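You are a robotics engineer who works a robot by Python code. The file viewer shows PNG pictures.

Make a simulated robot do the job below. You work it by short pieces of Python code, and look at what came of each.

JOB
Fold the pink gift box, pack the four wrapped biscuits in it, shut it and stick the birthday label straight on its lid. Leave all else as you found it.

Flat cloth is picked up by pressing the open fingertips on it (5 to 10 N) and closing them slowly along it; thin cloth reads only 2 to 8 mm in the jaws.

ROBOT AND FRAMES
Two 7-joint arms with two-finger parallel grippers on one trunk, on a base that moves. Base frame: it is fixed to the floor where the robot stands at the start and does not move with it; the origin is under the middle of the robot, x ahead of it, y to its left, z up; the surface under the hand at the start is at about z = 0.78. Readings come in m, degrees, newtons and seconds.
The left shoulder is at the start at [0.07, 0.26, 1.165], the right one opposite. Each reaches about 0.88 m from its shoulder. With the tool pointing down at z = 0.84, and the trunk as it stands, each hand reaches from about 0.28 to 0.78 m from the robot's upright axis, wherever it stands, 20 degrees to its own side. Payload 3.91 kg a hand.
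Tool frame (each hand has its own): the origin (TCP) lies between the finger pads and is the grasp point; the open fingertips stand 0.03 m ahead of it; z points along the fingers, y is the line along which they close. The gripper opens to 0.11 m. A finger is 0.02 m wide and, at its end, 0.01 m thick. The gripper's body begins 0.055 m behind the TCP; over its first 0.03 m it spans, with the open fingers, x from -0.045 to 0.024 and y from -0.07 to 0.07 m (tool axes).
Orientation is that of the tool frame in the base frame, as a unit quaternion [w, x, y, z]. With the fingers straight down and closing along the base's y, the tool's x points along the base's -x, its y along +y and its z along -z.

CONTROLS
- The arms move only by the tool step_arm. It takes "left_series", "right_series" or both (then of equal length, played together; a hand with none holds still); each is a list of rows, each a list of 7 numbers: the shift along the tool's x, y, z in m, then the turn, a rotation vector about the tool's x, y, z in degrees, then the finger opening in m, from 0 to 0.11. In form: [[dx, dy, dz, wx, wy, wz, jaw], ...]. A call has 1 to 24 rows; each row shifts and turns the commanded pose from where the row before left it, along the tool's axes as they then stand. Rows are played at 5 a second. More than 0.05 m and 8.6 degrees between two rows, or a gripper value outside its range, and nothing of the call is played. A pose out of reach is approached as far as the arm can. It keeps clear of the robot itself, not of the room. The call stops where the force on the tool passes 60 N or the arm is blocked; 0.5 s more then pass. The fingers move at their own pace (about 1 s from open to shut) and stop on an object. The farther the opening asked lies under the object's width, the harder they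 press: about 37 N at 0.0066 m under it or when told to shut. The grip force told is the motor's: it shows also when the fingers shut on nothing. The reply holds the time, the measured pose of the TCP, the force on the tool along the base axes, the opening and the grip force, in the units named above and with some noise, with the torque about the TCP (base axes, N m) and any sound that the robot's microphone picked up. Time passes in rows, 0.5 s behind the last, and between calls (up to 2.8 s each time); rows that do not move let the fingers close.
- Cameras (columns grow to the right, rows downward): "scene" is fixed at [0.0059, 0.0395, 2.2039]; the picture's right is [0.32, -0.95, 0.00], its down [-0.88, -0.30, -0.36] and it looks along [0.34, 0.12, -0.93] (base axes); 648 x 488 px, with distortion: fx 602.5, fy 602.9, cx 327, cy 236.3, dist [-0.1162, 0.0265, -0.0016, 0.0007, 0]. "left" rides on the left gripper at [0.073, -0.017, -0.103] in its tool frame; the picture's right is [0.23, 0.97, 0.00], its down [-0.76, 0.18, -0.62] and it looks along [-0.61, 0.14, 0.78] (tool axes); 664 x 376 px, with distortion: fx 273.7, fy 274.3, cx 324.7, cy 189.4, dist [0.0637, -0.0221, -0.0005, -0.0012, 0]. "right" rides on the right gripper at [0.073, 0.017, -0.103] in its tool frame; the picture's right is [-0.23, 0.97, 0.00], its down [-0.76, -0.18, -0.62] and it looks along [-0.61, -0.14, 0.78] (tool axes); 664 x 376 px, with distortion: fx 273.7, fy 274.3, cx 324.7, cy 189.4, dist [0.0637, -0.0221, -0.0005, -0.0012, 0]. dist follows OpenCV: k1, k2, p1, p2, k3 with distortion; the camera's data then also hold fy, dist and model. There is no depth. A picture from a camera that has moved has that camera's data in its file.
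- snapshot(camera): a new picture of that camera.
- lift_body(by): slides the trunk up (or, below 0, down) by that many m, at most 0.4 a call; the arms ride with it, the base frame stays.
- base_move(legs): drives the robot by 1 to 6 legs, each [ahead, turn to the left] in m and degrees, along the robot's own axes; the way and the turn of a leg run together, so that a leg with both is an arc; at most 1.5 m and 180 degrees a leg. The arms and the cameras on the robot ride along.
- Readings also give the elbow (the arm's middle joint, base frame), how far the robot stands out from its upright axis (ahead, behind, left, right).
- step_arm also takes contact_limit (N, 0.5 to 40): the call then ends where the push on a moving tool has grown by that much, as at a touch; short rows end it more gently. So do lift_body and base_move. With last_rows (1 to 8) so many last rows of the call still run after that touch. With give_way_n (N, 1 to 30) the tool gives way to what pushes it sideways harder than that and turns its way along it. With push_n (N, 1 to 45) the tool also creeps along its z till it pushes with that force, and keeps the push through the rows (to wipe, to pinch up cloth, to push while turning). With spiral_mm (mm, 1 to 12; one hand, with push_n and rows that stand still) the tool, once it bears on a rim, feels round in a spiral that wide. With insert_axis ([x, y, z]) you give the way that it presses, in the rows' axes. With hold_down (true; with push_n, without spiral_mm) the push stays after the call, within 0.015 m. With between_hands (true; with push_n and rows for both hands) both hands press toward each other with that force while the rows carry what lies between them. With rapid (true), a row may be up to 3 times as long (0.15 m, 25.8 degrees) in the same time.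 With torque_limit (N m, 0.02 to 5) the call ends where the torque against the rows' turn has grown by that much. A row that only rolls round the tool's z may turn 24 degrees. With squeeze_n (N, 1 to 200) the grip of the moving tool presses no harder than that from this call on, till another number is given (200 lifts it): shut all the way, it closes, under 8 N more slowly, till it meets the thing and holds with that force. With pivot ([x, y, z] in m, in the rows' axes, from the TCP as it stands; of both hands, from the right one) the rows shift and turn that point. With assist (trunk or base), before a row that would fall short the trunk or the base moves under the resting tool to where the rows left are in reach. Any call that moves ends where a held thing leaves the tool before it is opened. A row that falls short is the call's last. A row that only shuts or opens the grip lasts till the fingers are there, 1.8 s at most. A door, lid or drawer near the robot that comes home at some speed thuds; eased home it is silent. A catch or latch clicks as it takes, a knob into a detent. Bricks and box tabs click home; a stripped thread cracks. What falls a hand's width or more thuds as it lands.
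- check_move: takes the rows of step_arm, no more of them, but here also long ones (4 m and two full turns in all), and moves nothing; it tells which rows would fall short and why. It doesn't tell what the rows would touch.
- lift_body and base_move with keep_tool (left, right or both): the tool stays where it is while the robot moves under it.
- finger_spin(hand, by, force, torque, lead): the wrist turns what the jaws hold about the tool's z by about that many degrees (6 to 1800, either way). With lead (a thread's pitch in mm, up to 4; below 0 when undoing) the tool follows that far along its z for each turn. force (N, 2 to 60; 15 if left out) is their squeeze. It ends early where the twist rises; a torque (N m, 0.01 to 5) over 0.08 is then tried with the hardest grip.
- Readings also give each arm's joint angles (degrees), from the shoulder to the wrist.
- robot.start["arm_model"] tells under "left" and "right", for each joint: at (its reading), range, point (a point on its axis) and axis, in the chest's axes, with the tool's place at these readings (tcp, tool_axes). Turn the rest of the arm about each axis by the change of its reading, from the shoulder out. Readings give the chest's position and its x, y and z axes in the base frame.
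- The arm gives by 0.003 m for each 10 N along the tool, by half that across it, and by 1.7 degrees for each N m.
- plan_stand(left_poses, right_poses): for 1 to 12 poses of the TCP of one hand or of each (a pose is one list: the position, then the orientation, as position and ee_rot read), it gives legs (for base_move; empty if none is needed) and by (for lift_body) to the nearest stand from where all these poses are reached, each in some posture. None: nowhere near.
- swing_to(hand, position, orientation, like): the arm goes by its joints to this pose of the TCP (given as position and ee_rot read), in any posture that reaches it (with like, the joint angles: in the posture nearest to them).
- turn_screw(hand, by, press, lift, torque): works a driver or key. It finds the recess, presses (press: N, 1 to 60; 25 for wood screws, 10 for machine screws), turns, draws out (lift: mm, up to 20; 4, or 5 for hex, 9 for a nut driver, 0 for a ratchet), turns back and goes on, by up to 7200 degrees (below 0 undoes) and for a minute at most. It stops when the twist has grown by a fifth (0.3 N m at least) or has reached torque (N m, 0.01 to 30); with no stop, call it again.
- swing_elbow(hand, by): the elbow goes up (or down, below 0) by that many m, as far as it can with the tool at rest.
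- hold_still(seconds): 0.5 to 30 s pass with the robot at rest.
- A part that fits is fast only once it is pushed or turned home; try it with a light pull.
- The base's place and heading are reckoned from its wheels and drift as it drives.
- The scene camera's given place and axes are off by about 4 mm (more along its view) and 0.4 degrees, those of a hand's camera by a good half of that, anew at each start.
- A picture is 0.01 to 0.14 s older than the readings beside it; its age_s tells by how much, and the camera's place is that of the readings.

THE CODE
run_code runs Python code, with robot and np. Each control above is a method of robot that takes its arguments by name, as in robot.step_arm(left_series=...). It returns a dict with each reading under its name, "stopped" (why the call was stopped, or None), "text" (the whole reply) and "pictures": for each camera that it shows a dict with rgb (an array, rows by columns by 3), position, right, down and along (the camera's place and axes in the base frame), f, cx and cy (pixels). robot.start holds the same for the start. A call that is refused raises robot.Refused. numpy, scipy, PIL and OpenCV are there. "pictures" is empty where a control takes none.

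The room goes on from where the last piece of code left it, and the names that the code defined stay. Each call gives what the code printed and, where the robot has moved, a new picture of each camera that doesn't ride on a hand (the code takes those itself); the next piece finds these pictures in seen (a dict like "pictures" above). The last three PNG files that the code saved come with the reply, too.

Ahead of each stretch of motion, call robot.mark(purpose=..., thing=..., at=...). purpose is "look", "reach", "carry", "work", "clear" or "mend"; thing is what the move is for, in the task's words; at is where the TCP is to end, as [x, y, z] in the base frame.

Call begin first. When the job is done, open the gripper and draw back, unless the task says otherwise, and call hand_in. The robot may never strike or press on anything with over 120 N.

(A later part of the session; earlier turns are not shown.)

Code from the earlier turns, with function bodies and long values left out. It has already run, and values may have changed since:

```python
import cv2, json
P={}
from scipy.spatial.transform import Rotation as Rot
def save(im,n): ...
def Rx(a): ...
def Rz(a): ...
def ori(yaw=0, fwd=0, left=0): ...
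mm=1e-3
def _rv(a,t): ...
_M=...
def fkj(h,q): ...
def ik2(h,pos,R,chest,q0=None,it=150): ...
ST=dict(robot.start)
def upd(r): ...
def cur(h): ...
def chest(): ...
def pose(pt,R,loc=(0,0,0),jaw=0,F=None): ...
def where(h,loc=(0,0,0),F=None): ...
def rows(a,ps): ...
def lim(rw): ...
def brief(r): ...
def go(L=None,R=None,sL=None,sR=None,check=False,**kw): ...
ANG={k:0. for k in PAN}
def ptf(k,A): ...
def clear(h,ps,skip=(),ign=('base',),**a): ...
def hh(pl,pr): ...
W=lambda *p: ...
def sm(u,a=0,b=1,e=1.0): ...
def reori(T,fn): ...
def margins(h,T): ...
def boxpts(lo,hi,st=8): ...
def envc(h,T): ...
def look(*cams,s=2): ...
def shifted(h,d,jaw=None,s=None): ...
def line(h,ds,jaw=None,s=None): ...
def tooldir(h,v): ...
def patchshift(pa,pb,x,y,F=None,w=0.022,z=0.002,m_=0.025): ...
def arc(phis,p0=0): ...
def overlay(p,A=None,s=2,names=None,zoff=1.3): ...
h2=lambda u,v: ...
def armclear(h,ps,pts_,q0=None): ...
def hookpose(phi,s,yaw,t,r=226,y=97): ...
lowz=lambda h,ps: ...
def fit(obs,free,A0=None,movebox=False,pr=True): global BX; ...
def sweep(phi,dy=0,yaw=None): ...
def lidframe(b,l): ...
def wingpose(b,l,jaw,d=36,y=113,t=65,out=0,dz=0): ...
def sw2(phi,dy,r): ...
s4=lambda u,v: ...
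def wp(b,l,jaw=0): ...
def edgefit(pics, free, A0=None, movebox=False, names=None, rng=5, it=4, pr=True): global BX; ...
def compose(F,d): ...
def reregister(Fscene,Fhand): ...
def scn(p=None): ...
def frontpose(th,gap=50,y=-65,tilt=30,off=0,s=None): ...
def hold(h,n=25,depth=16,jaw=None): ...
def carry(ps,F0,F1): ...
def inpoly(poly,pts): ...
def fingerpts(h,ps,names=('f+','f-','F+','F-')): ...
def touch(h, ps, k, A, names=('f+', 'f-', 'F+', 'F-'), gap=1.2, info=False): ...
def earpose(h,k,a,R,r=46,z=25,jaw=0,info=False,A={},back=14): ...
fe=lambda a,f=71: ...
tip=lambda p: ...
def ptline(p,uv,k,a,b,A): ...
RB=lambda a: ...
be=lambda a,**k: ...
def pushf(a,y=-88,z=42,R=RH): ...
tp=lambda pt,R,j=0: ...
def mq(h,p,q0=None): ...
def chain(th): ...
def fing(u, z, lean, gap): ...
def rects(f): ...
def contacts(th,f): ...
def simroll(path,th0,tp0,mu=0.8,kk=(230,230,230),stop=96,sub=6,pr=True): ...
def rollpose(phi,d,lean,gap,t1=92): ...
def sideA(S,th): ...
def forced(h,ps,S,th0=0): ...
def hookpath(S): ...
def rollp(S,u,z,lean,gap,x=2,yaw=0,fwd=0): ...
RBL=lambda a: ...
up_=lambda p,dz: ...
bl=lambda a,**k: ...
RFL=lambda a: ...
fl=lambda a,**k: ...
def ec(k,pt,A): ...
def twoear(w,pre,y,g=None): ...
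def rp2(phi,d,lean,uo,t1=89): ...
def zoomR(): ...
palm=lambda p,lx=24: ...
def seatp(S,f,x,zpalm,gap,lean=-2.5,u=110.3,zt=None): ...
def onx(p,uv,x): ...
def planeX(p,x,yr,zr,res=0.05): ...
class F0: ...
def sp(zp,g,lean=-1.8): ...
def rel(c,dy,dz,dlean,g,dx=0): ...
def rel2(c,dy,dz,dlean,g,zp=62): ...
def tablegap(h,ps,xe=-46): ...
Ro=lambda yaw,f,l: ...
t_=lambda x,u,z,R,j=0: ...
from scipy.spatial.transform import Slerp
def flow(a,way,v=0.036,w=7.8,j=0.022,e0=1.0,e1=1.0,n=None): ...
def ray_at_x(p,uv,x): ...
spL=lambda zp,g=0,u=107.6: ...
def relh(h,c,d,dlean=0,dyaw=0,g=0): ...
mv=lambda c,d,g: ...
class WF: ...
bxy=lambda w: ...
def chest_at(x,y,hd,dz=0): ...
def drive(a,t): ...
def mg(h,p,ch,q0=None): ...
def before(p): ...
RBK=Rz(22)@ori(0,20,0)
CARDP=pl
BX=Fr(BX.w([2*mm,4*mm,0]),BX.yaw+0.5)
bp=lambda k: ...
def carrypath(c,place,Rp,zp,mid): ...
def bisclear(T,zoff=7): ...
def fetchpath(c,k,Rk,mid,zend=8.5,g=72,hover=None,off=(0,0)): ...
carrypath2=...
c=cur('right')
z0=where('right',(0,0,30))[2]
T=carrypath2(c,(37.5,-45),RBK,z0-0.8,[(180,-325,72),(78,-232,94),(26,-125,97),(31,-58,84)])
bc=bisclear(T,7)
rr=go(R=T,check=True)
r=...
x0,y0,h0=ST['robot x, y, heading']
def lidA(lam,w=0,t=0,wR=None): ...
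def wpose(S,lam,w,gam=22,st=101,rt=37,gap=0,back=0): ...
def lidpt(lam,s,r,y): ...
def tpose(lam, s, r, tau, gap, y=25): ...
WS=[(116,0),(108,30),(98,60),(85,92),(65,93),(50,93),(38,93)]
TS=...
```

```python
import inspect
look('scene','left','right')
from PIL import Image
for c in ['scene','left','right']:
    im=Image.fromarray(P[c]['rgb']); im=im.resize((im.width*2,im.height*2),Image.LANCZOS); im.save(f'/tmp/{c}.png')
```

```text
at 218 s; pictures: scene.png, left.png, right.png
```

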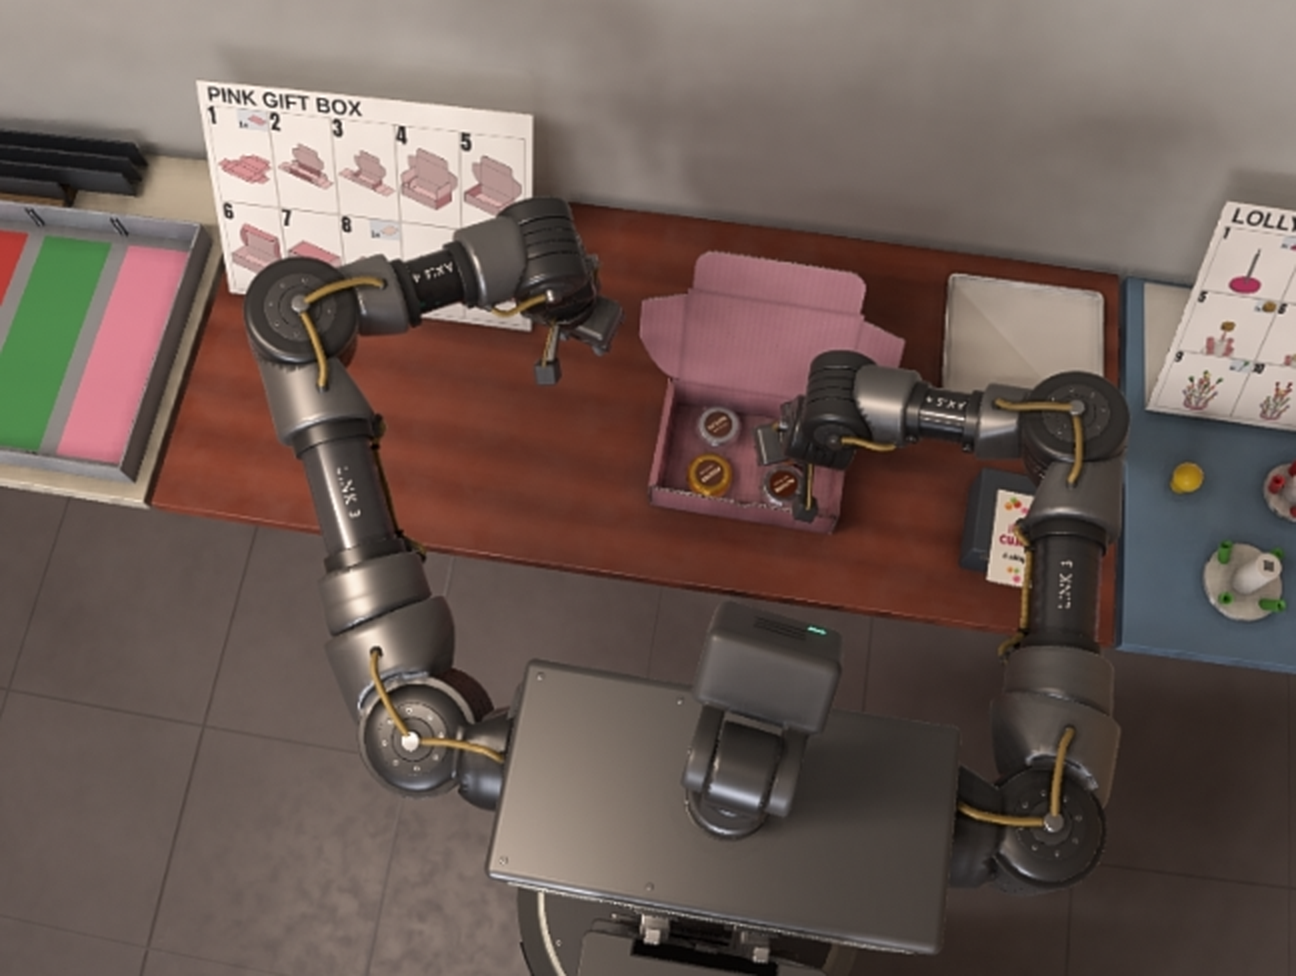

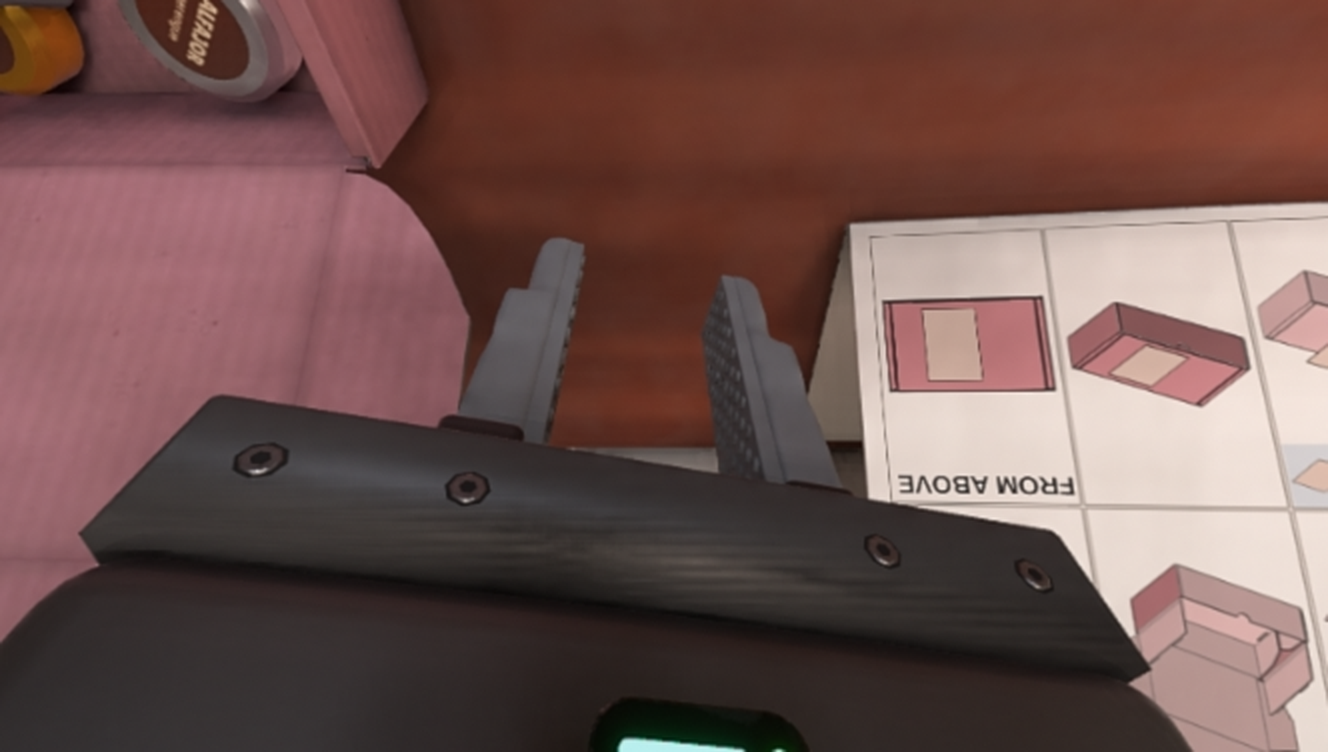

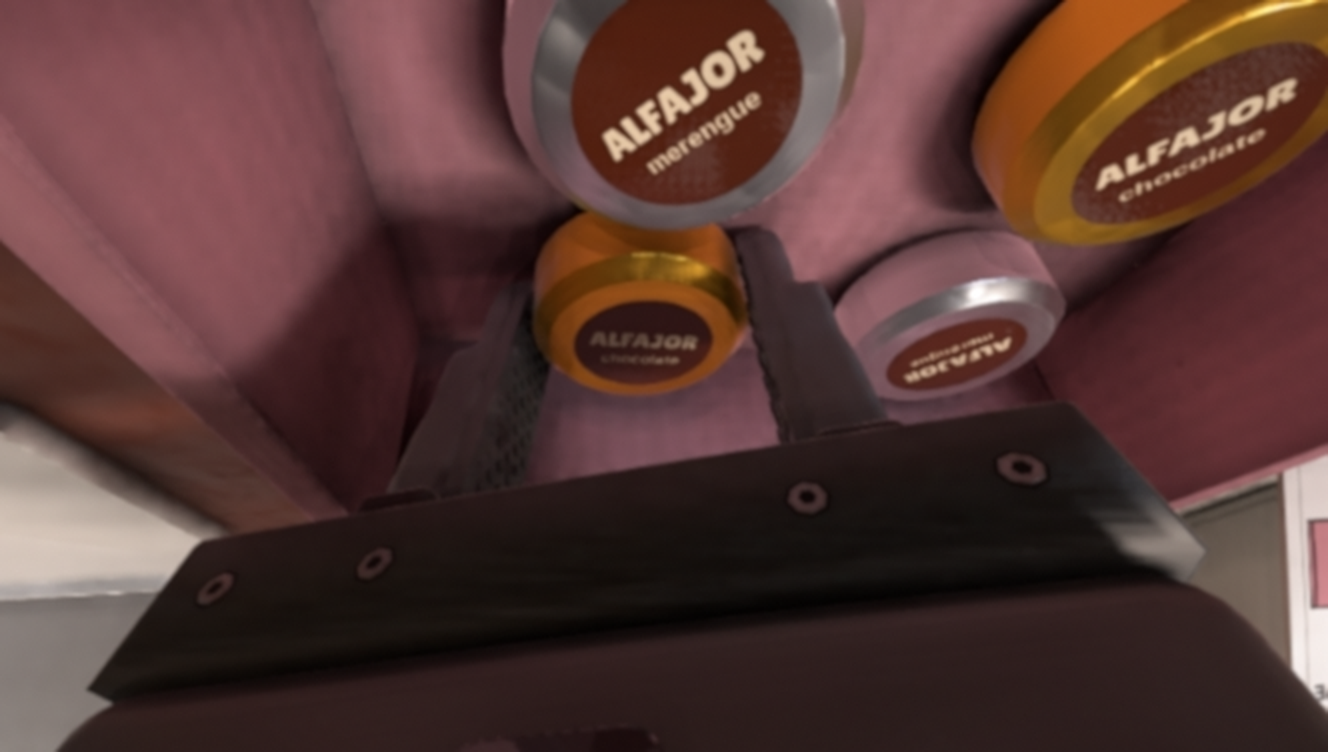

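```python
print(type(CARDP), CARDP['rgb'].shape)
im=Image.fromarray(CARDP['rgb']).rotate(180); im=im.resize((im.width*3,im.height*3),Image.LANCZOS); im.save('card.png')
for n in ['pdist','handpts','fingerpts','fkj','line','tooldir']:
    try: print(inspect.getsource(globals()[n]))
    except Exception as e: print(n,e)
print(ST['left_joint angles'],ST['right_joint angles'],chest(),x0,y0,h0)
for k in ST: print(k, ST[k])
```

```text
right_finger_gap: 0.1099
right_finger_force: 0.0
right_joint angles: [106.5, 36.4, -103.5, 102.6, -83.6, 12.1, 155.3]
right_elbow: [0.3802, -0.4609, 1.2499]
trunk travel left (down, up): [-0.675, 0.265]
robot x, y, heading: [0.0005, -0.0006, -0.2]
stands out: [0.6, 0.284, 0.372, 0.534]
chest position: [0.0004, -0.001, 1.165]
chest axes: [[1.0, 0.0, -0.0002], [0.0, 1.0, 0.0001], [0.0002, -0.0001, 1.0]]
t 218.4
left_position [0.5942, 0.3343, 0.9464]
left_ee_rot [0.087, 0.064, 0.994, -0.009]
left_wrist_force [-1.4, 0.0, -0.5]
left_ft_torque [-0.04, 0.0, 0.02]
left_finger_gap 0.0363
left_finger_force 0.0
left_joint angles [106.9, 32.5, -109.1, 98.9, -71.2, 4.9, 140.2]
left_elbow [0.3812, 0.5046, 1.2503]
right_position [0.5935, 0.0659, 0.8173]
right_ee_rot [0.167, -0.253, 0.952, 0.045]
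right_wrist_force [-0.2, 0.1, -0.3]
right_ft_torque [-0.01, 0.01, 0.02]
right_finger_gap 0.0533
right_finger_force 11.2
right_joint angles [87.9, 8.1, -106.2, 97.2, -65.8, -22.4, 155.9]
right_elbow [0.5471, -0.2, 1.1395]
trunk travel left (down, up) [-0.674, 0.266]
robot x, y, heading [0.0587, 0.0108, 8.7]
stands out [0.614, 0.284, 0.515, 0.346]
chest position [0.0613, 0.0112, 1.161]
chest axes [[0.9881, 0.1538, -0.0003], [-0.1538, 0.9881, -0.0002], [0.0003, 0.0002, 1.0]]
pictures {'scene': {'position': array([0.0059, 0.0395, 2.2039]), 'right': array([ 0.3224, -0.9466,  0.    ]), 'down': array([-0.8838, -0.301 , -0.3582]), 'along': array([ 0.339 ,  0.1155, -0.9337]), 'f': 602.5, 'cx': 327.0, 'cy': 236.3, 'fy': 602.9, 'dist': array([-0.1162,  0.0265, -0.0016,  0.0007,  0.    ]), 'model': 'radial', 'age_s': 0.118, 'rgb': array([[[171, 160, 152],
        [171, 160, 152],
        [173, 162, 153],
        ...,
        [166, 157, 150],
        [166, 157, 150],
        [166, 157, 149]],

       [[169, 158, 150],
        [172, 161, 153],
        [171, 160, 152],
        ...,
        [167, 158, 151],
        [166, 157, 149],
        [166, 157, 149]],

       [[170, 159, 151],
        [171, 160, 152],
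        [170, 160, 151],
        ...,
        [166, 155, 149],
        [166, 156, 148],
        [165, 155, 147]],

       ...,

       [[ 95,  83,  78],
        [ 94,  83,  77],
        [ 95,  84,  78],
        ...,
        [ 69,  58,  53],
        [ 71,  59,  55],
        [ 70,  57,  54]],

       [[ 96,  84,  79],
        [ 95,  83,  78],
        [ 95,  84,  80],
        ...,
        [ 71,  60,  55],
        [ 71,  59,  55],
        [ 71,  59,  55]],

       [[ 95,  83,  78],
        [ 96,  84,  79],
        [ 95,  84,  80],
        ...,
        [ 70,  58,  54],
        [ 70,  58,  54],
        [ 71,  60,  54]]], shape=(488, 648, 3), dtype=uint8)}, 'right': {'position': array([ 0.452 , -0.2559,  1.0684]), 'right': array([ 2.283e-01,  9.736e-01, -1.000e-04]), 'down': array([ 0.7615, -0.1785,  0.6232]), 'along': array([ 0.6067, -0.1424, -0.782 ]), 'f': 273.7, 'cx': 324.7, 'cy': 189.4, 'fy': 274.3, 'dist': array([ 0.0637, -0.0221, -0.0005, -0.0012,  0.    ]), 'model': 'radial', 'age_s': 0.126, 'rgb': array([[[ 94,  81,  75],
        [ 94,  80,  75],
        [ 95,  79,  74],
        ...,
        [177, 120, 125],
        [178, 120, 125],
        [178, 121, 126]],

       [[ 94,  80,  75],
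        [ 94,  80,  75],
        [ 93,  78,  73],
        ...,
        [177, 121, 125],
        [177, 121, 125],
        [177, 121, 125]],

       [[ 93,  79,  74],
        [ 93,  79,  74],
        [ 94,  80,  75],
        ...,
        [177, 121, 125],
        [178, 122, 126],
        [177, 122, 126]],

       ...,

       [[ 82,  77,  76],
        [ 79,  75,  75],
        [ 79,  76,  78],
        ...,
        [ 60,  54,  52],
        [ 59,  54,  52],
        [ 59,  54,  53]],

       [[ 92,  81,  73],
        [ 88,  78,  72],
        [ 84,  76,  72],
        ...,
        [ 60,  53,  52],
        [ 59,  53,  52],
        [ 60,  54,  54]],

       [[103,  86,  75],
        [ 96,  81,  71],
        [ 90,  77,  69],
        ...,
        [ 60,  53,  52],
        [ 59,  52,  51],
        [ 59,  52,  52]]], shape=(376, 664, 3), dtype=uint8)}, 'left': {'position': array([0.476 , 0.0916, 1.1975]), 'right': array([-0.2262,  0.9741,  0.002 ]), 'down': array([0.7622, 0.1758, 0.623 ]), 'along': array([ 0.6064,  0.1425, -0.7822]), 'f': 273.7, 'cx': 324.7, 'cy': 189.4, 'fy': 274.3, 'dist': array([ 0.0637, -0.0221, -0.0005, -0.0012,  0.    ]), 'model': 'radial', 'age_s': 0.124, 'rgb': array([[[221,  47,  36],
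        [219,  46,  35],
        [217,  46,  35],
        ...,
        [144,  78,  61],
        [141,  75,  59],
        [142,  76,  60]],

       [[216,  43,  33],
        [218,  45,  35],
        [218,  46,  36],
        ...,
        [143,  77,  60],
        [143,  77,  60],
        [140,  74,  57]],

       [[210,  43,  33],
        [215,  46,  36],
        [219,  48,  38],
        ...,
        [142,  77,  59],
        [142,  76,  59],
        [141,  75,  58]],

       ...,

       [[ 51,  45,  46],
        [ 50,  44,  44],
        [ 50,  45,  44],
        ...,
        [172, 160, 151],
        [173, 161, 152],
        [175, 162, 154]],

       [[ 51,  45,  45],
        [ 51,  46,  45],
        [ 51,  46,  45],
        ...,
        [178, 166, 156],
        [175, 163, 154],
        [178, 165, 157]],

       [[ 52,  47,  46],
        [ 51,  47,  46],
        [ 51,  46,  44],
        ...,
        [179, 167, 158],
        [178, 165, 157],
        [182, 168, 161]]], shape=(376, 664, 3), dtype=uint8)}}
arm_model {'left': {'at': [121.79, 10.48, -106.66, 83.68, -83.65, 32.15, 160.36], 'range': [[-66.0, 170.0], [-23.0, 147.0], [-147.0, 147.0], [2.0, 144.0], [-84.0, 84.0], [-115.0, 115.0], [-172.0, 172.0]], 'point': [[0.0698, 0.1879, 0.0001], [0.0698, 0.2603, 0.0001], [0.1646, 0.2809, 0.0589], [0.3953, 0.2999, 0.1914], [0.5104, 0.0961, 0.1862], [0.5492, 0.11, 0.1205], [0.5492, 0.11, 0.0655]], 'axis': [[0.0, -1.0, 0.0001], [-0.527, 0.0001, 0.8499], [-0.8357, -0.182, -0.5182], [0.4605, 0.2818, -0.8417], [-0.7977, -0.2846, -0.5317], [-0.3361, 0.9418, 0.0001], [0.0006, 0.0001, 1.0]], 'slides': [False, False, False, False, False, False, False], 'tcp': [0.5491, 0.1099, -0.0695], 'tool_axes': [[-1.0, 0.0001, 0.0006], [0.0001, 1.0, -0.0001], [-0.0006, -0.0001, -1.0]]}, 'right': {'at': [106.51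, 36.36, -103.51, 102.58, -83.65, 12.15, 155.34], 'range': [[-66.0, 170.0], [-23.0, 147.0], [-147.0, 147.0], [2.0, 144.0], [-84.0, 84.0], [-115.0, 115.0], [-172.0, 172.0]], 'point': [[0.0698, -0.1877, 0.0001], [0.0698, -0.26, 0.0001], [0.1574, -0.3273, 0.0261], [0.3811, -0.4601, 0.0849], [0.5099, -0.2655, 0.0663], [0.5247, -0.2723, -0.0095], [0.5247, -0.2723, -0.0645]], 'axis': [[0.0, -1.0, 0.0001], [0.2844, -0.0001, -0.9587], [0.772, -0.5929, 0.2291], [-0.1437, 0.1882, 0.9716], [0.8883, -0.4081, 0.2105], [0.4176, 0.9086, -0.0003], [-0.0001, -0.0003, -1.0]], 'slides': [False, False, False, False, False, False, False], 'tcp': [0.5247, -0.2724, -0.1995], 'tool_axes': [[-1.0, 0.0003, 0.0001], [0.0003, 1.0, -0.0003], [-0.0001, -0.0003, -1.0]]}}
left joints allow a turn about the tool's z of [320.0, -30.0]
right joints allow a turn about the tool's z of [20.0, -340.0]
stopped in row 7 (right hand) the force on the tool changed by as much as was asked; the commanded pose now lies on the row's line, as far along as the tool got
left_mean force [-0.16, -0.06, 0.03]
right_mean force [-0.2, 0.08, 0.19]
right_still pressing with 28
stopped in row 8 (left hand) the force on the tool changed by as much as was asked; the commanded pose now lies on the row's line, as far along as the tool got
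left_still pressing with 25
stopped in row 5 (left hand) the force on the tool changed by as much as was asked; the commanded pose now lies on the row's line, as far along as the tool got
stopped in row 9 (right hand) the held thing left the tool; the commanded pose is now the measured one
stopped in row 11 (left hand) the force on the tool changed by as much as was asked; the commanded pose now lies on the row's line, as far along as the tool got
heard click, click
at 218 s; pictures: card.png
```

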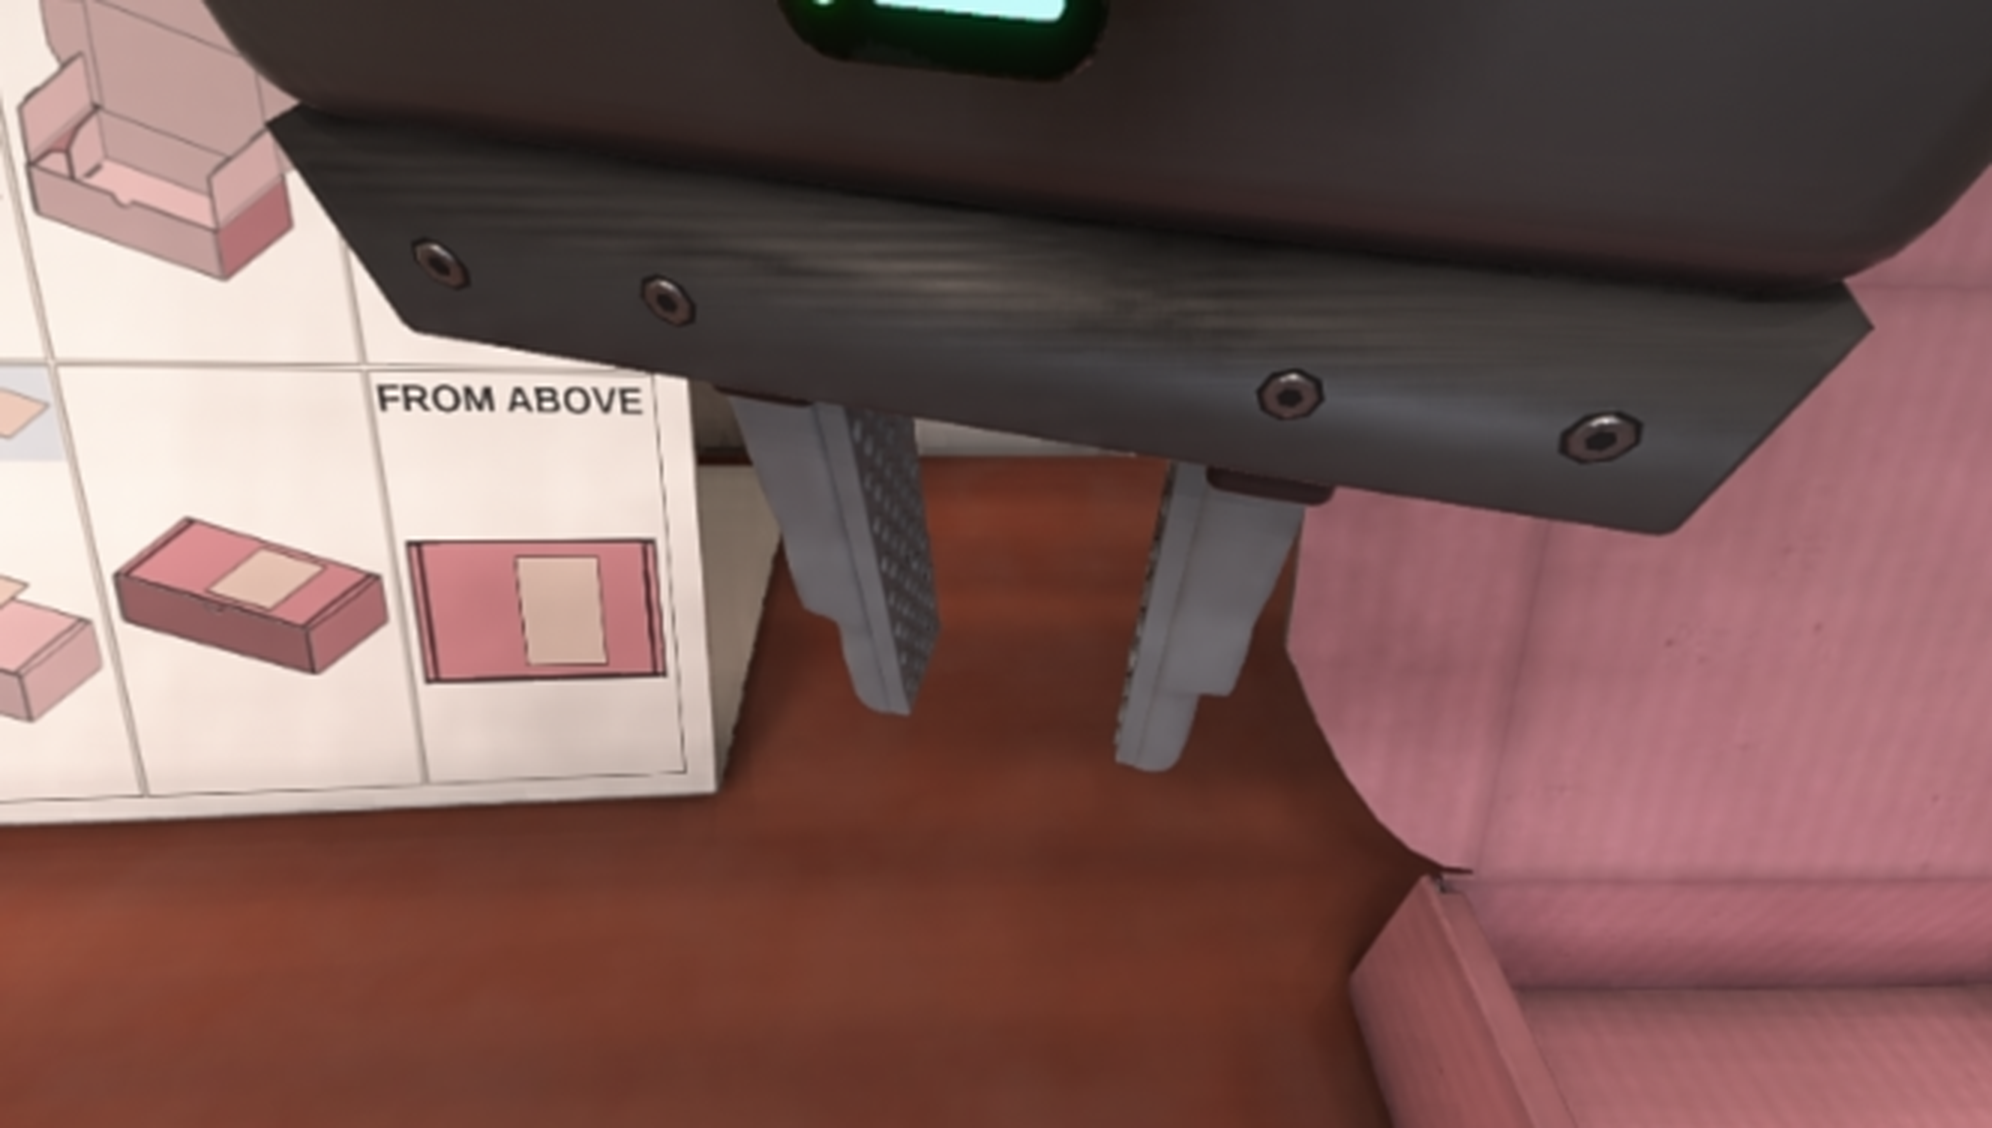

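```python
def gamc(im,g=0.6): return (255*(im/255.)**g).astype(np.uint8)
gam=gamc
def wpose2(S,lam,w,g=22,st=101,rt=37,gap=0,back=0,cam=1):
    s=1 if S=='L' else -1; Rk,t=ptf('wing'+S,dict(ANG,**lidA(lam,w))); g=np.radians(g)
    z=np.array([-np.cos(g),-s*np.sin(g),0]); x=cam*np.array([-np.sin(g),s*np.cos(g),0]); y=np.cross(z,x)
    R=Rk@np.c_[x,y,z]; pt=Rk@(np.array([135+st,s*(102+rt),0])-z*back)+t
    return tp(pt,R,gap)
def seqm(h,T,ch,q0):
    o=[];qq=np.array(q0,float);Q=[]
    for i,p in enumerate(T):
        qq,e,m,_=ik2(h,p[0],p[1],ch,q0=qq,it=70 if i==0 else 45); rg=_M[h][5]
        j=np.minimum(qq-rg[:,0],rg[:,1]-qq).argmin()+1
        o.append(f'{int(m):3d}j{j}' if e<1 else '  -- '); Q.append(qq.round(0))
    return ' '.join(o),Q
import time
LW=[(116.5,0),(100,40),(85,75),(72,93),(55,93),(36,93)]
t0=time.time()
for cam in (1,-1):
  for g_ in (22,35):
    print('cam',cam,'gamma',g_)
    for b in (0,0.06,0.12):
      for dz in (-0.1,0,0.1,0.2):
        ch=chest_at(*drive(-b,0),dz)
        s=''
        for h,S in(('left','L'),('right','R')):
            q0=np.array([107,32,-109,99,-71,5,50 if cam==1 else -110.])
            s+=' | '+seqm(h,[wpose2(S,l,w,g_,cam=cam) for l,w in LW],ch,q0)[0]
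        print(f'b {b:.2f} dz {dz:+.1f}',s)
print(time.time()-t0)
```

```text
cam 1 gamma 22
b 0.00 dz -0.1  |  -9j3  26j5   1j7   --    --  -25j3 |  -4j3  26j5  -4j7   --    --    -- 
b 0.00 dz +0.0  |  -5j3  27j5   1j7   --    --    --  |   0j3  26j5  -5j7   --    --    -- 
b 0.00 dz +0.1  |  -5j3  29j5   7j7   --    --    --  |   0j3  28j5   0j7   --    --    -- 
b 0.00 dz +0.2  |   --   11j3  18j7 -22j7   --    --  |  -9j3  28j3  12j7   --    --    -- 
b 0.06 dz -0.1  |   --    --    --    --    --    --  |   --    --    --    --    --    -- 
b 0.06 dz +0.0  |   --    --    --    --    --    --  |   --    --    --    --    --    -- 
b 0.06 dz +0.1  |   --    --    --    --    --    --  |   --    --    --    --    --    -- 
b 0.06 dz +0.2  |   --   12j3  30j7  10j7  17j3  -6j3 |   --   13j3  23j7   0j7  18j7   2j3
b 0.12 dz -0.1  |   --    --    --    --    --    --  |   --    --    --    --    --    -- 
b 0.12 dz +0.0  |   --    --    --    --    --    --  |   --    --    --    --    --    -- 
b 0.12 dz +0.1  |   --  -25j4   --    --    --    --  |   --    --    --    --    --    -- 
b 0.12 dz +0.2  |   --  -24j4   --    --    --    --  |   --  -24j4   --    --    --    -- 
cam 1 gamma 35
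b 0.00 dz -0.1  |   5j3  28j5  -5j7   --    --  -19j3 |  13j3  28j5 -14j7   --    --    -- 
b 0.00 dz +0.0  |   8j3  29j5  -5j7   --    --    --  |  17j3  30j5 -15j7   --    --    -- 
b 0.00 dz +0.1  |   7j3  33j5   5j7   --    --    --  |  15j3  32j5  -7j7   --    --    -- 
b 0.00 dz +0.2  |   --   21j3  30j4  26j6   4j7  -6j3 |   5j3  36j3  24j7  19j6   4j7  -3j6
b 0.06 dz -0.1  |   --    --    --    --    --    --  |   --   17j3  -1j7   --    --    -- 
b 0.06 dz +0.0  |   --   17j3   9j7   --    --    --  |   --   19j3   0j7   --    --    -- 
b 0.06 dz +0.1  |   --   20j3  21j7   --    --    --  |   --   21j3  10j7   --    --    -- 
b 0.06 dz +0.2  |   --   23j3  37j3  36j6   0j3 -10j3 |   --   24j3  33j7  31j6  11j3  -4j3
b 0.12 dz -0.1  |   --    --    --    --    --    --  |   --    --    --    --    --    -- 
b 0.12 dz +0.0  |   --    --    --    --    --    --  |   --    --    --    --    --    -- 
b 0.12 dz +0.1  |   --   20j3  33j7   9j7  17j3  -3j3 |   --   22j3  26j7  -5j7   2j7  -2j7
b 0.12 dz +0.2  |   --   23j3  37j3  39j3  -2j3 -20j3 |   --   24j3  39j3  38j7   8j3 -10j3
cam -1 gamma 22
b 0.00 dz -0.1  |  -9j3  26j5  23j4  11j4  -2j4   --  |  -3j3  26j5  25j4  15j4   0j2   -- 
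b 0.00 dz +0.0  |  -5j3  27j5  22j4  12j4  -8j2   --  |   0j3  27j5  24j4  16j4  -8j2   -- 
b 0.00 dz +0.1  |  -5j3  29j5  25j5  14j5 -14j3   --  |   0j3  29j5  24j5  12j5 -10j5   -- 
b 0.00 dz +0.2  |   --   11j3  29j3  13j5 -15j5   --  |  -9j3  28j3  26j5  10j5 -12j5   -- 
b 0.06 dz -0.1  |   --    --    --    --    --    --  |   --    --    --    --    --    -- 
b 0.06 dz +0.0  |   --    --    --    --    --    --  |   --    --    --    --    --    -- 
b 0.06 dz +0.1  |   --   10j3  29j3  19j5  -1j5   --  |   --   12j3  28j5  17j5   0j5   -- 
b 0.06 dz +0.2  |   --   12j3  32j3  24j5  19j3   3j3 |   --   13j3  31j3  19j5  14j5  12j6
b 0.12 dz -0.1  |   --    --    --    --    --    --  |   --    --    --    --    --    -- 
b 0.12 dz +0.0  |   --    --    --    --    --    --  |   --    --    --    --    --    -- 
b 0.12 dz +0.1  |   --    7j3  30j3  24j5  19j5  16j3 |   --    9j3  30j5  21j5  10j5 -17j5
b 0.12 dz +0.2  |   --    9j3  33j3  34j5  19j3 -11j3 |   --   10j3  33j3  28j5  26j3   0j3
cam -1 gamma 35
b 0.00 dz -0.1  |   5j3  29j5  13j4   4j4 -21j2   --  |  13j3  29j5  15j4   8j4 -17j2   -- 
b 0.00 dz +0.0  |   8j3  30j5  13j4   6j5   --    --  |  17j3  30j5  15j4   2j2 -22j2   -- 
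b 0.00 dz +0.1  |   7j3  33j5  19j4  -3j5   --    --  |  15j3  32j5  19j5  -1j5 -23j5   -- 
b 0.00 dz +0.2  |   --    --    --    --    --    --  |   5j3  36j3  28j5 -13j5   --    -- 
b 0.06 dz -0.1  |   --   15j3  26j4  16j4  -4j2   --  |   --    --    --    --    --    -- 
b 0.06 dz +0.0  |   --   17j3  26j4  13j5 -16j3   --  |   --   19j3  27j5  11j5 -12j2   -- 
b 0.06 dz +0.1  |   --   19j3  31j4   6j5 -21j3   --  |   --   21j3  28j5   5j5 -16j5   -- 
b 0.06 dz +0.2  |   --   23j3  36j3  37j6   3j3  -4j3 |   --    --    --    --    --    -- 
b 0.12 dz -0.1  |   --   13j3  30j3  20j5   5j5   --  |   --   16j3  29j5  19j5   4j5 -22j5
b 0.12 dz +0.0  |   --   17j3  31j3  18j5  -4j5   --  |   --   19j3  30j5  16j5  -3j5   -- 
b 0.12 dz +0.1  |   --   20j3  34j3  20j5  24j3   6j6 |   --   21j3  34j3  13j5 -14j5   -- 
b 0.12 dz +0.2  |   --   23j3  37j3  38j3  -2j3 -19j3 |   --   24j3  37j3  37j2   9j3  -7j3
21.971269607543945
at 218 s; pictures: none, as the robot has not moved
```

```python
def seq2(h,items,q0,it=40):
    o=[];qq=np.array(q0,float);Q=[];rg=_M[h][5]
    for i,(p,ch) in enumerate(items):
        q1,e,m,_=ik2(h,p[0],p[1],ch,q0=qq,it=90 if i==0 else it)
        j=np.minimum(q1-rg[:,0],rg[:,1]-q1).argmin()+1
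        o.append(f'{int(m):3d}j{j}' if e<1 else '  -- '); Q.append(q1.round(0))
        if e<1: qq=q1
    return ' '.join(o),Q
ch0=chest()
for g_ in (18,25):
  for st in (101,92):
    for h,S in(('left','L'),('right','R')):
        print(g_,st,h,seq2(h,[(wpose2(S,l,w,g_,st=st),ch0) for l,w in[(105,0),(108,0),(111,0),(114,0),(116.5,0)]],[107,32,-109,99,-71,5,50])[0],
          '|',seq2(h,[(wpose2(S,l,w,g_,st=st,back=35),ch0) for l,w in[(105,0),(108,0),(111,0),(114,0),(116.5,0)]],[107,32,-109,99,-71,5,50])[0])
g_=22
for b in (0.12,0.16,0.2,0.24):
  for dz in (-0.1,0,0.1):
    for lt,wt in((84,60),):
        it_=lambda S:[(wpose2(S,110,0,g_),ch0),(wpose2(S,97,30,g_),ch0),(wpose2(S,lt,wt,g_),ch0),(wpose2(S,lt,wt,g_),chest_at(*drive(-b/2,0),dz/2))]+[(wpose2(S,l,w,g_),chest_at(*drive(-b,0),dz)) for l,w in[(lt,wt),(72,93),(60,93),(48,93),(36,93)]]
        print(f'b {b:.2f} dz {dz:+.1f}',*[' | '+seq2(h,it_(S),[107,32,-109,99,-71,5,50])[0] for h,S in(('left','L'),('right','R'))])
```

```text
18 101 left  18j3  12j3   3j3  -5j3  -9j3 |  13j3   4j3  -4j3 -10j3 -14j3
18 101 right  21j3  16j3   9j3   0j3  -4j3 |  17j3  10j3   1j3  -5j3  -9j3
18 92 left  18j3  13j3   5j3  -3j3  -8j3 |  14j3   6j3  -2j3  -9j3 -13j3
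18 92 right  21j3  17j3  11j3   2j3  -3j3 |  18j3  12j3   3j3  -4j3  -8j3
25 101 left  22j3  17j3  10j3   2j3  -2j3 |  18j3  11j3   2j3  -3j3  -7j3
25 101 right  25j3  22j3  17j3  10j3   4j3 |  22j3  18j3  10j3   3j3  -1j3
25 92 left  23j3  18j3  12j3   4j3   0j3 |  19j3  13j3   4j3  -2j3  -6j3
25 92 right  26j3  23j3  18j3  11j3   5j3 |  23j3  19j3  12j3   4j3   0j3
b 0.12 dz -0.1  |  10j3  26j5  22j4  28j5  28j5  -9j7 -24j7   --    --   |  16j3  28j5  14j7  24j7  27j5 -14j7   --    --    -- 
b 0.12 dz +0.0  |  10j3  26j5  22j4  29j5  30j5  -7j7 -22j7   --    --   |  16j3  28j5  14j7  26j7  29j5 -14j7   --    --    -- 
b 0.12 dz +0.1  |  10j3  26j5  22j4  30j5  34j5   2j7   6j7  24j7   3j3  |  16j3  28j5  14j7  28j5  33j5  -4j7 -11j7   2j7   2j7
b 0.16 dz -0.1  |  10j3  26j5  22j4  28j5  28j5   0j7 -10j7   --    --   |  16j3  28j5  14j7  27j5  27j5  -4j7 -17j7   --    -- 
b 0.16 dz +0.0  |  10j3  26j5  22j4  29j5  31j5   3j7  -4j7  -1j7   6j7  |  16j3  28j5  14j7  28j5  30j5  -2j7 -13j7   --    -- 
b 0.16 dz +0.1  |  10j3  26j5  22j4  31j5  35j3  14j7  28j7  25j3  -3j3  |  16j3  28j5  14j7  29j5  34j5   8j7  16j7  33j7   9j3
b 0.20 dz -0.1  |  10j3  26j5  22j4  28j5  28j5   9j7   1j7  -4j7  14j7  |  16j3  28j5  14j7  27j5  27j5   5j7  -4j7 -16j7   -- 
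b 0.20 dz +0.0  |  10j3  26j5  22j4  30j5  31j5  13j7  11j7  32j7  13j3  |  16j3  28j5  14j7  28j5  30j5   8j7   3j7  20j7  26j3
b 0.20 dz +0.1  |  10j3  26j5  22j4  31j5  35j3  25j7  34j7  29j3   0j3  |  16j3  28j5  14j7  30j5  34j2  20j7  32j7  35j3   8j3
b 0.24 dz -0.1  |  10j3  26j5  22j4  29j5  27j5  18j7  12j7  16j7  36j7  |  16j3  28j5  14j7  28j5  25j2  15j7   7j7   6j7  29j7
b 0.24 dz +0.0  |  10j3  26j5  22j4  30j5  31j5  22j5  25j7  38j7  16j3  |  16j3  28j5  14j7  29j5  28j2  19j7  19j7  34j7  24j3
b 0.24 dz +0.1  |  10j3  26j5  22j4  32j5  32j2  31j5  38j7  33j3  10j3  |  16j3  28j5  14j7  30j5  28j2  28j5  35j2  35j3  12j3
at 218 s; pictures: none, as the robot has not moved
```

```python
def best(h,p,ch,q0=None,pr=False):
    # best joint margin along the arm's self-motion
    rg=_M[h][5]; co,cR=ch; pos=cR.T@(p[0]-co); R=cR.T@p[1]
    seeds=[q0] if q0 is not None else [[100,30,-105,95,-65,5,j7] for j7 in (60,)]
    bm,bq=-99,None
    for s in seeds:
        q,e,m,_=ik2(h,p[0],p[1],ch,q0=np.array(s,float),it=60)
        if e>1: continue
        if m>bm: bm,bq=m,q
        for sg in(1,-1):
            qq=q.copy(); prev=None
            for i in range(30):
                _,_,J,_=fkj(h,qq); n=np.linalg.svd(J)[2][-1]
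                if prev is None: n=n*sg
                elif n@prev<0: n=-n
                prev=n; qq=qq+n*6
                for k in range(2):
                    pp,Rt,J,_=fkj(h,qq); e=np.r_[pos-pp,cv2.Rodrigues(R@Rt.T)[0].ravel()*0.2]; qq=qq+np.degrees(np.linalg.lstsq(J,e,rcond=None)[0])
                m=min((qq-rg[:,0]).min(),(rg[:,1]-qq).min())
                if m>bm: bm,bq=m,qq.copy()
                if m<min(bm-25,-20): break
    return (int(bm),None if bq is None else bq.round(0))
print(ori(90,0,0).round(2),ori(-90,0,0).round(2),ori(0,0,10).round(2),sep='\n')
for b,dz in((0.12,0),(0.15,0),(0.18,0),(0.18,0.06),(0.2,0),(0.2,0.06),(0.22,0)):
    ch=chest_at(*drive(-b,0),dz)
    a=[best('left',tp((x,115,66),Rx(-l)@ori(-90,f,0),90),ch)[0] for x,l,f in((0,8,0),(-10,12,0),(0,10,15),(0,10,30))]
    w=[best(h,wpose2(S,l,98,22),ch,[100,30,-105,95,-65,5,140])[0] for h,S in(('left','L'),('right','R')) for l in(72,58,45,33)]
    print(b,dz,'hold',a,'wings',w)
```

```text
[[-0. -1.  0.]
 [-1.  0.  0.]
 [ 0.  0. -1.]]
[[-0.  1.  0.]
 [ 1.  0.  0.]
 [ 0.  0. -1.]]
[[-1.    0.    0.  ]
 [ 0.    0.98  0.17]
 [ 0.    0.17 -0.98]]
0.12 0 hold [25, 27, 29, 31] wings [-9, -99, -99, 14, -14, -99, -99, -99]
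0.15 0 hold [23, 26, 29, 33] wings [0, -12, -99, 16, -5, -21, -99, 17]
0.18 0 hold [19, 24, 29, 34] wings [6, 26, 34, 15, 2, -6, 27, 22]
0.18 0.06 hold [19, 24, 31, 37] wings [22, 37, 39, 5, 21, 32, 33, 15]
0.2 0 hold [5, 19, 29, 34] wings [11, 30, 38, 13, 7, 27, 32, 24]
0.2 0.06 hold [0, 15, 31, 38] wings [24, 40, 43, 20, 23, 36, 38, 14]
0.22 0 hold [-9, 2, 28, 35] wings [19, 34, 42, 23, 18, 31, 37, 22]
at 218 s; pictures: none, as the robot has not moved
```

```python
G_=25; WP=lambda S,l,w,gap=0,back=0: wpose2(S,l,w,G_,st=95,rt=35,gap=gap,back=back)
sh=lambda p,d,j=None:(p[0]+BX.R@np.array(d,float)*mm,p[1],p[2] if j is None else j*mm)
al=lambda p,d,j=None:(p[0]+p[1][:,2]*d*mm,p[1],p[2] if j is None else j*mm)
aR=cur('right'); aL=cur('left'); sR=(aR[0],aR[1],0.)
r1=sh(aR,(0,0,-2),0); r2=sh(aR,(0,0,-2),64)
def pre(S,l=113):
    s=1 if S=='L' else -1
    p=WP(S,l,0,38); p=(WP(S,116.5,0)[0]+WP(S,116.5,0)[1][:,2]*.03-p[1][:,2]*.03,p[1],p[2])   # tip on the real wing
    return p, sh(al(p,-16),(0,s*26,0))
pinL,preL=pre('L'); pinR,preR=pre('R')
print(tip(pinL),tip(preL),tip(pinR),tip(preR))
mixR=lambda a,b,f: Slerp([0,1],Rot.from_matrix([a,b]))(f).as_matrix()
tpw=lambda pt,Rw,j: tp(pt,BX.R.T@Rw,j)
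print('rot',np.degrees(Rot.from_matrix(aR[1].T@preR[1]).magnitude()),np.degrees(Rot.from_matrix(aL[1].T@preL[1]).magnitude()))
r3=al(r2,-32,64)
TR=[r1,r2,r2]+flow(r2,[r3,tpw((12,-66,98),mixR(aR[1],preR[1],0.14),56),tpw((38,-145,140),mixR(aR[1],preR[1],0.45),44),tpw((85,-190,166),mixR(aR[1],preR[1],0.8),38),preR],w=8.2,v=0.04,e0=0.6,e1=0.8)
n=len(TR); print(n)
TL=[aL]*7+flow(aL,[tpw((96,200,160),mixR(aL[1],preL[1],0.6),38),preL],n=n-7,e0=2,e1=2)
for i in range(2,n): print(i,tip(TR[i]),clear('right',TR[i]),'|',tip(TL[i]),clear('left',TL[i])[:1])
print(envc('left',TL),envc('right',TR))
r=go(TL,TR,sR=sR,check=True)
```

```text
[117. 137. 149.] [122. 170. 162.] [ 117. -137.  149.] [ 122. -170.  162.]
rot 70.55860849047933 75.88794462817003
14
2 [ 38. -43.   6.] [(7.0, 'F-', 'topR'), (7.0, 'F-', 'inR')] | [ 70. 217. 136.] [(47.9, 'f-', 'wingL')]
3 [ 29. -47.  32.] [(7.2, 'F-', 'inR'), (7.3, 'F-', 'topR')] | [ 70. 217. 136.] [(47.9, 'f-', 'wingL')]
4 [ 18. -55.  70.] [(11.2, 'f-', 'topR'), (11.2, 'f-', 'inR')] | [ 70. 217. 136.] [(47.9, 'f-', 'wingL')]
5 [ 12. -68. 101.] [(30.1, 'f-', 'topR'), (30.1, 'f-', 'inR')] | [ 70. 217. 136.] [(47.9, 'f-', 'wingL')]
6 [ 17. -96. 119.] [(48.6, 'f-', 'sideR'), (48.6, 'f-', 'topR')] | [ 70. 217. 136.] [(47.9, 'f-', 'wingL')]
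7 [  29. -129.  133.] [(42.9, 'f-', 'wingR'), (59.9, 'f-', 'lid')] | [ 72. 217. 139.] [(48.9, 'f-', 'wingL')]
8 [  42. -151.  144.] [(36.2, 'f-', 'wingR'), (69.3, 'f-', 'lid')] | [ 77. 214. 147.] [(51.1, 'f-', 'wingL')]
9 [  56. -170.  155.] [(34.6, 'f-', 'wingR'), (78.2, 'f-', 'lid')] | [ 86. 208. 156.] [(50.3, 'f-', 'wingL')]
10 [  71. -184.  163.] [(35.5, 'f-', 'wingR'), (84.9, 'f-', 'lid')] | [ 96. 200. 160.] [(45.1, 'f-', 'wingL')]
11 [  89. -190.  166.] [(32.4, 'f-', 'wingR'), (84.3, 'f-', 'lid')] | [108. 188. 162.] [(29.5, 'f+', 'wingL')]
12 [ 109. -181.  165.] [(19.1, 'f-', 'wingR'), (71.5, 'f-', 'lid')] | [119. 174. 162.] [(19.0, 'f+', 'wingL')]
13 [ 122. -170.  162.] [(18.7, 'f-', 'wingR'), (61.3, 'f-', 'lid')] | [122. 170. 162.] [(18.7, 'f+', 'wingL')]
(50.4, 'card', 13) (120.8, 'disp', 8)
left_series 14 (np.float64(0.0193), np.float64(15.17))
right_series 14 (np.float64(0.0409), np.float64(7.85))
every row is in reach
at 218 s; pictures: scene
```

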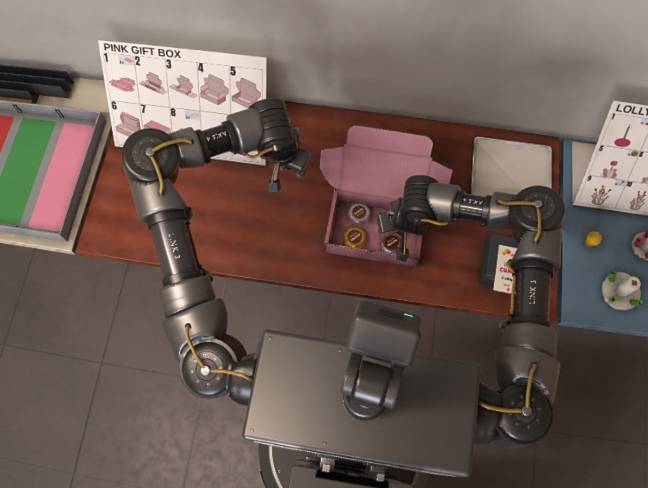

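```python
TL=[aL]*2+flow(aL,[tpw((96,200,160),mixR(aL[1],preL[1],0.6),38),preL],n=n-2,e0=1.5,e1=1.5)
print(lim(rows(aL,TL)))
ext=lambda S,pin:[pin,WP(S,113,0),WP(S,104,20),WP(S,95,40),WP(S,86,58),WP(S,80,72)]
r=go(TL+ext('L',pinL),TR+ext('R',pinR),sR=sR,check=True)
r=go([preL,WP('L',116.5,0)],[r3,preR,WP('R',116.5,0)][1:],sR=sR,check=True)
```

```text
(np.float64(0.0113), np.float64(7.23))
left_series 20 (np.float64(0.0358), np.float64(21.91))
right_series 20 (np.float64(0.0409), np.float64(21.91))
right hand would fall short: row 20 (row 20: joint 5, 7 at its end (1 is at the shoulder); short by 0.005 m and 4.0 degrees; the last pose is in reach with the trunk moved by 0.1 m; with assist the robot looks for a place from which the rows are in reach)
left_series 2 (np.float64(0.0796), np.float64(75.89))
right_series 2 (np.float64(0.2281), np.float64(70.56))
every row is in reach
at 218 s; pictures: scene
```

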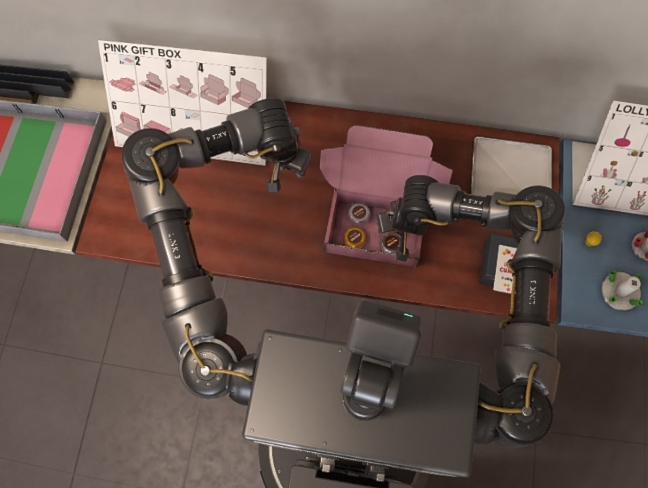

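```python
pinL,preL=pre('L',115.5); pinR,preR=pre('R',115.5)
TR=[r1,r2]+flow(r2,[r3,tpw((12,-66,98),mixR(aR[1],preR[1],0.14),56),tpw((38,-145,140),mixR(aR[1],preR[1],0.45),44),tpw((85,-190,166),mixR(aR[1],preR[1],0.8),38),preR],w=8.0,v=0.036,e0=0.8,e1=1.0)
n=len(TR)
TL=[aL]*2+flow(aL,[tpw((96,200,160),mixR(aL[1],preL[1],0.6),38),preL],n=n-2,e0=1.5,e1=1.5)
print(n,lim(rows(aL,TL)),lim(rows(sR,TR)))
robot.mark(purpose='reach',thing="the box lid's two wings (after letting go of the last biscuit)",at=[float(v) for v in preR[0]])
r=go(TL,TR,sR=sR)
look('left','right')
for c in('left','right'): save(overlay(P[c],names=['lid','wingL','wingR','back','topL','topR','tuck']),c+'.png')
```

```text
14 (np.float64(0.0115), np.float64(7.26)) (np.float64(0.0371), np.float64(7.49))
t 222.8 stopped None
left hand out of reach, approached as far as the arm can: row 14 (row 14: joint 3 at its end (1 is at the shoulder); short by 0.004 m and 2.0 degrees) | left joints allow a turn about the tool's z of: [240.0, -120.0] | right joints allow a turn about the tool's z of: [120.0, -250.0]
  left tcp [129.6 186.1 187. ] F [-0.1  0.  -0.7] T [-0.01  0.01  0.  ] gap 0.037 grip 0.1 q [ 105    8 -146   43  -51   82   57]
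  right tcp [ 134.9 -183.6  185.2] F [ 0.7 -0.2 -0.1] T [-0.03  0.01 -0.02] gap 0.038 grip 0.0 q [ 102    3 -146   37  -57   86   52]
at 223 s; pictures: scene, left.png, right.png
```

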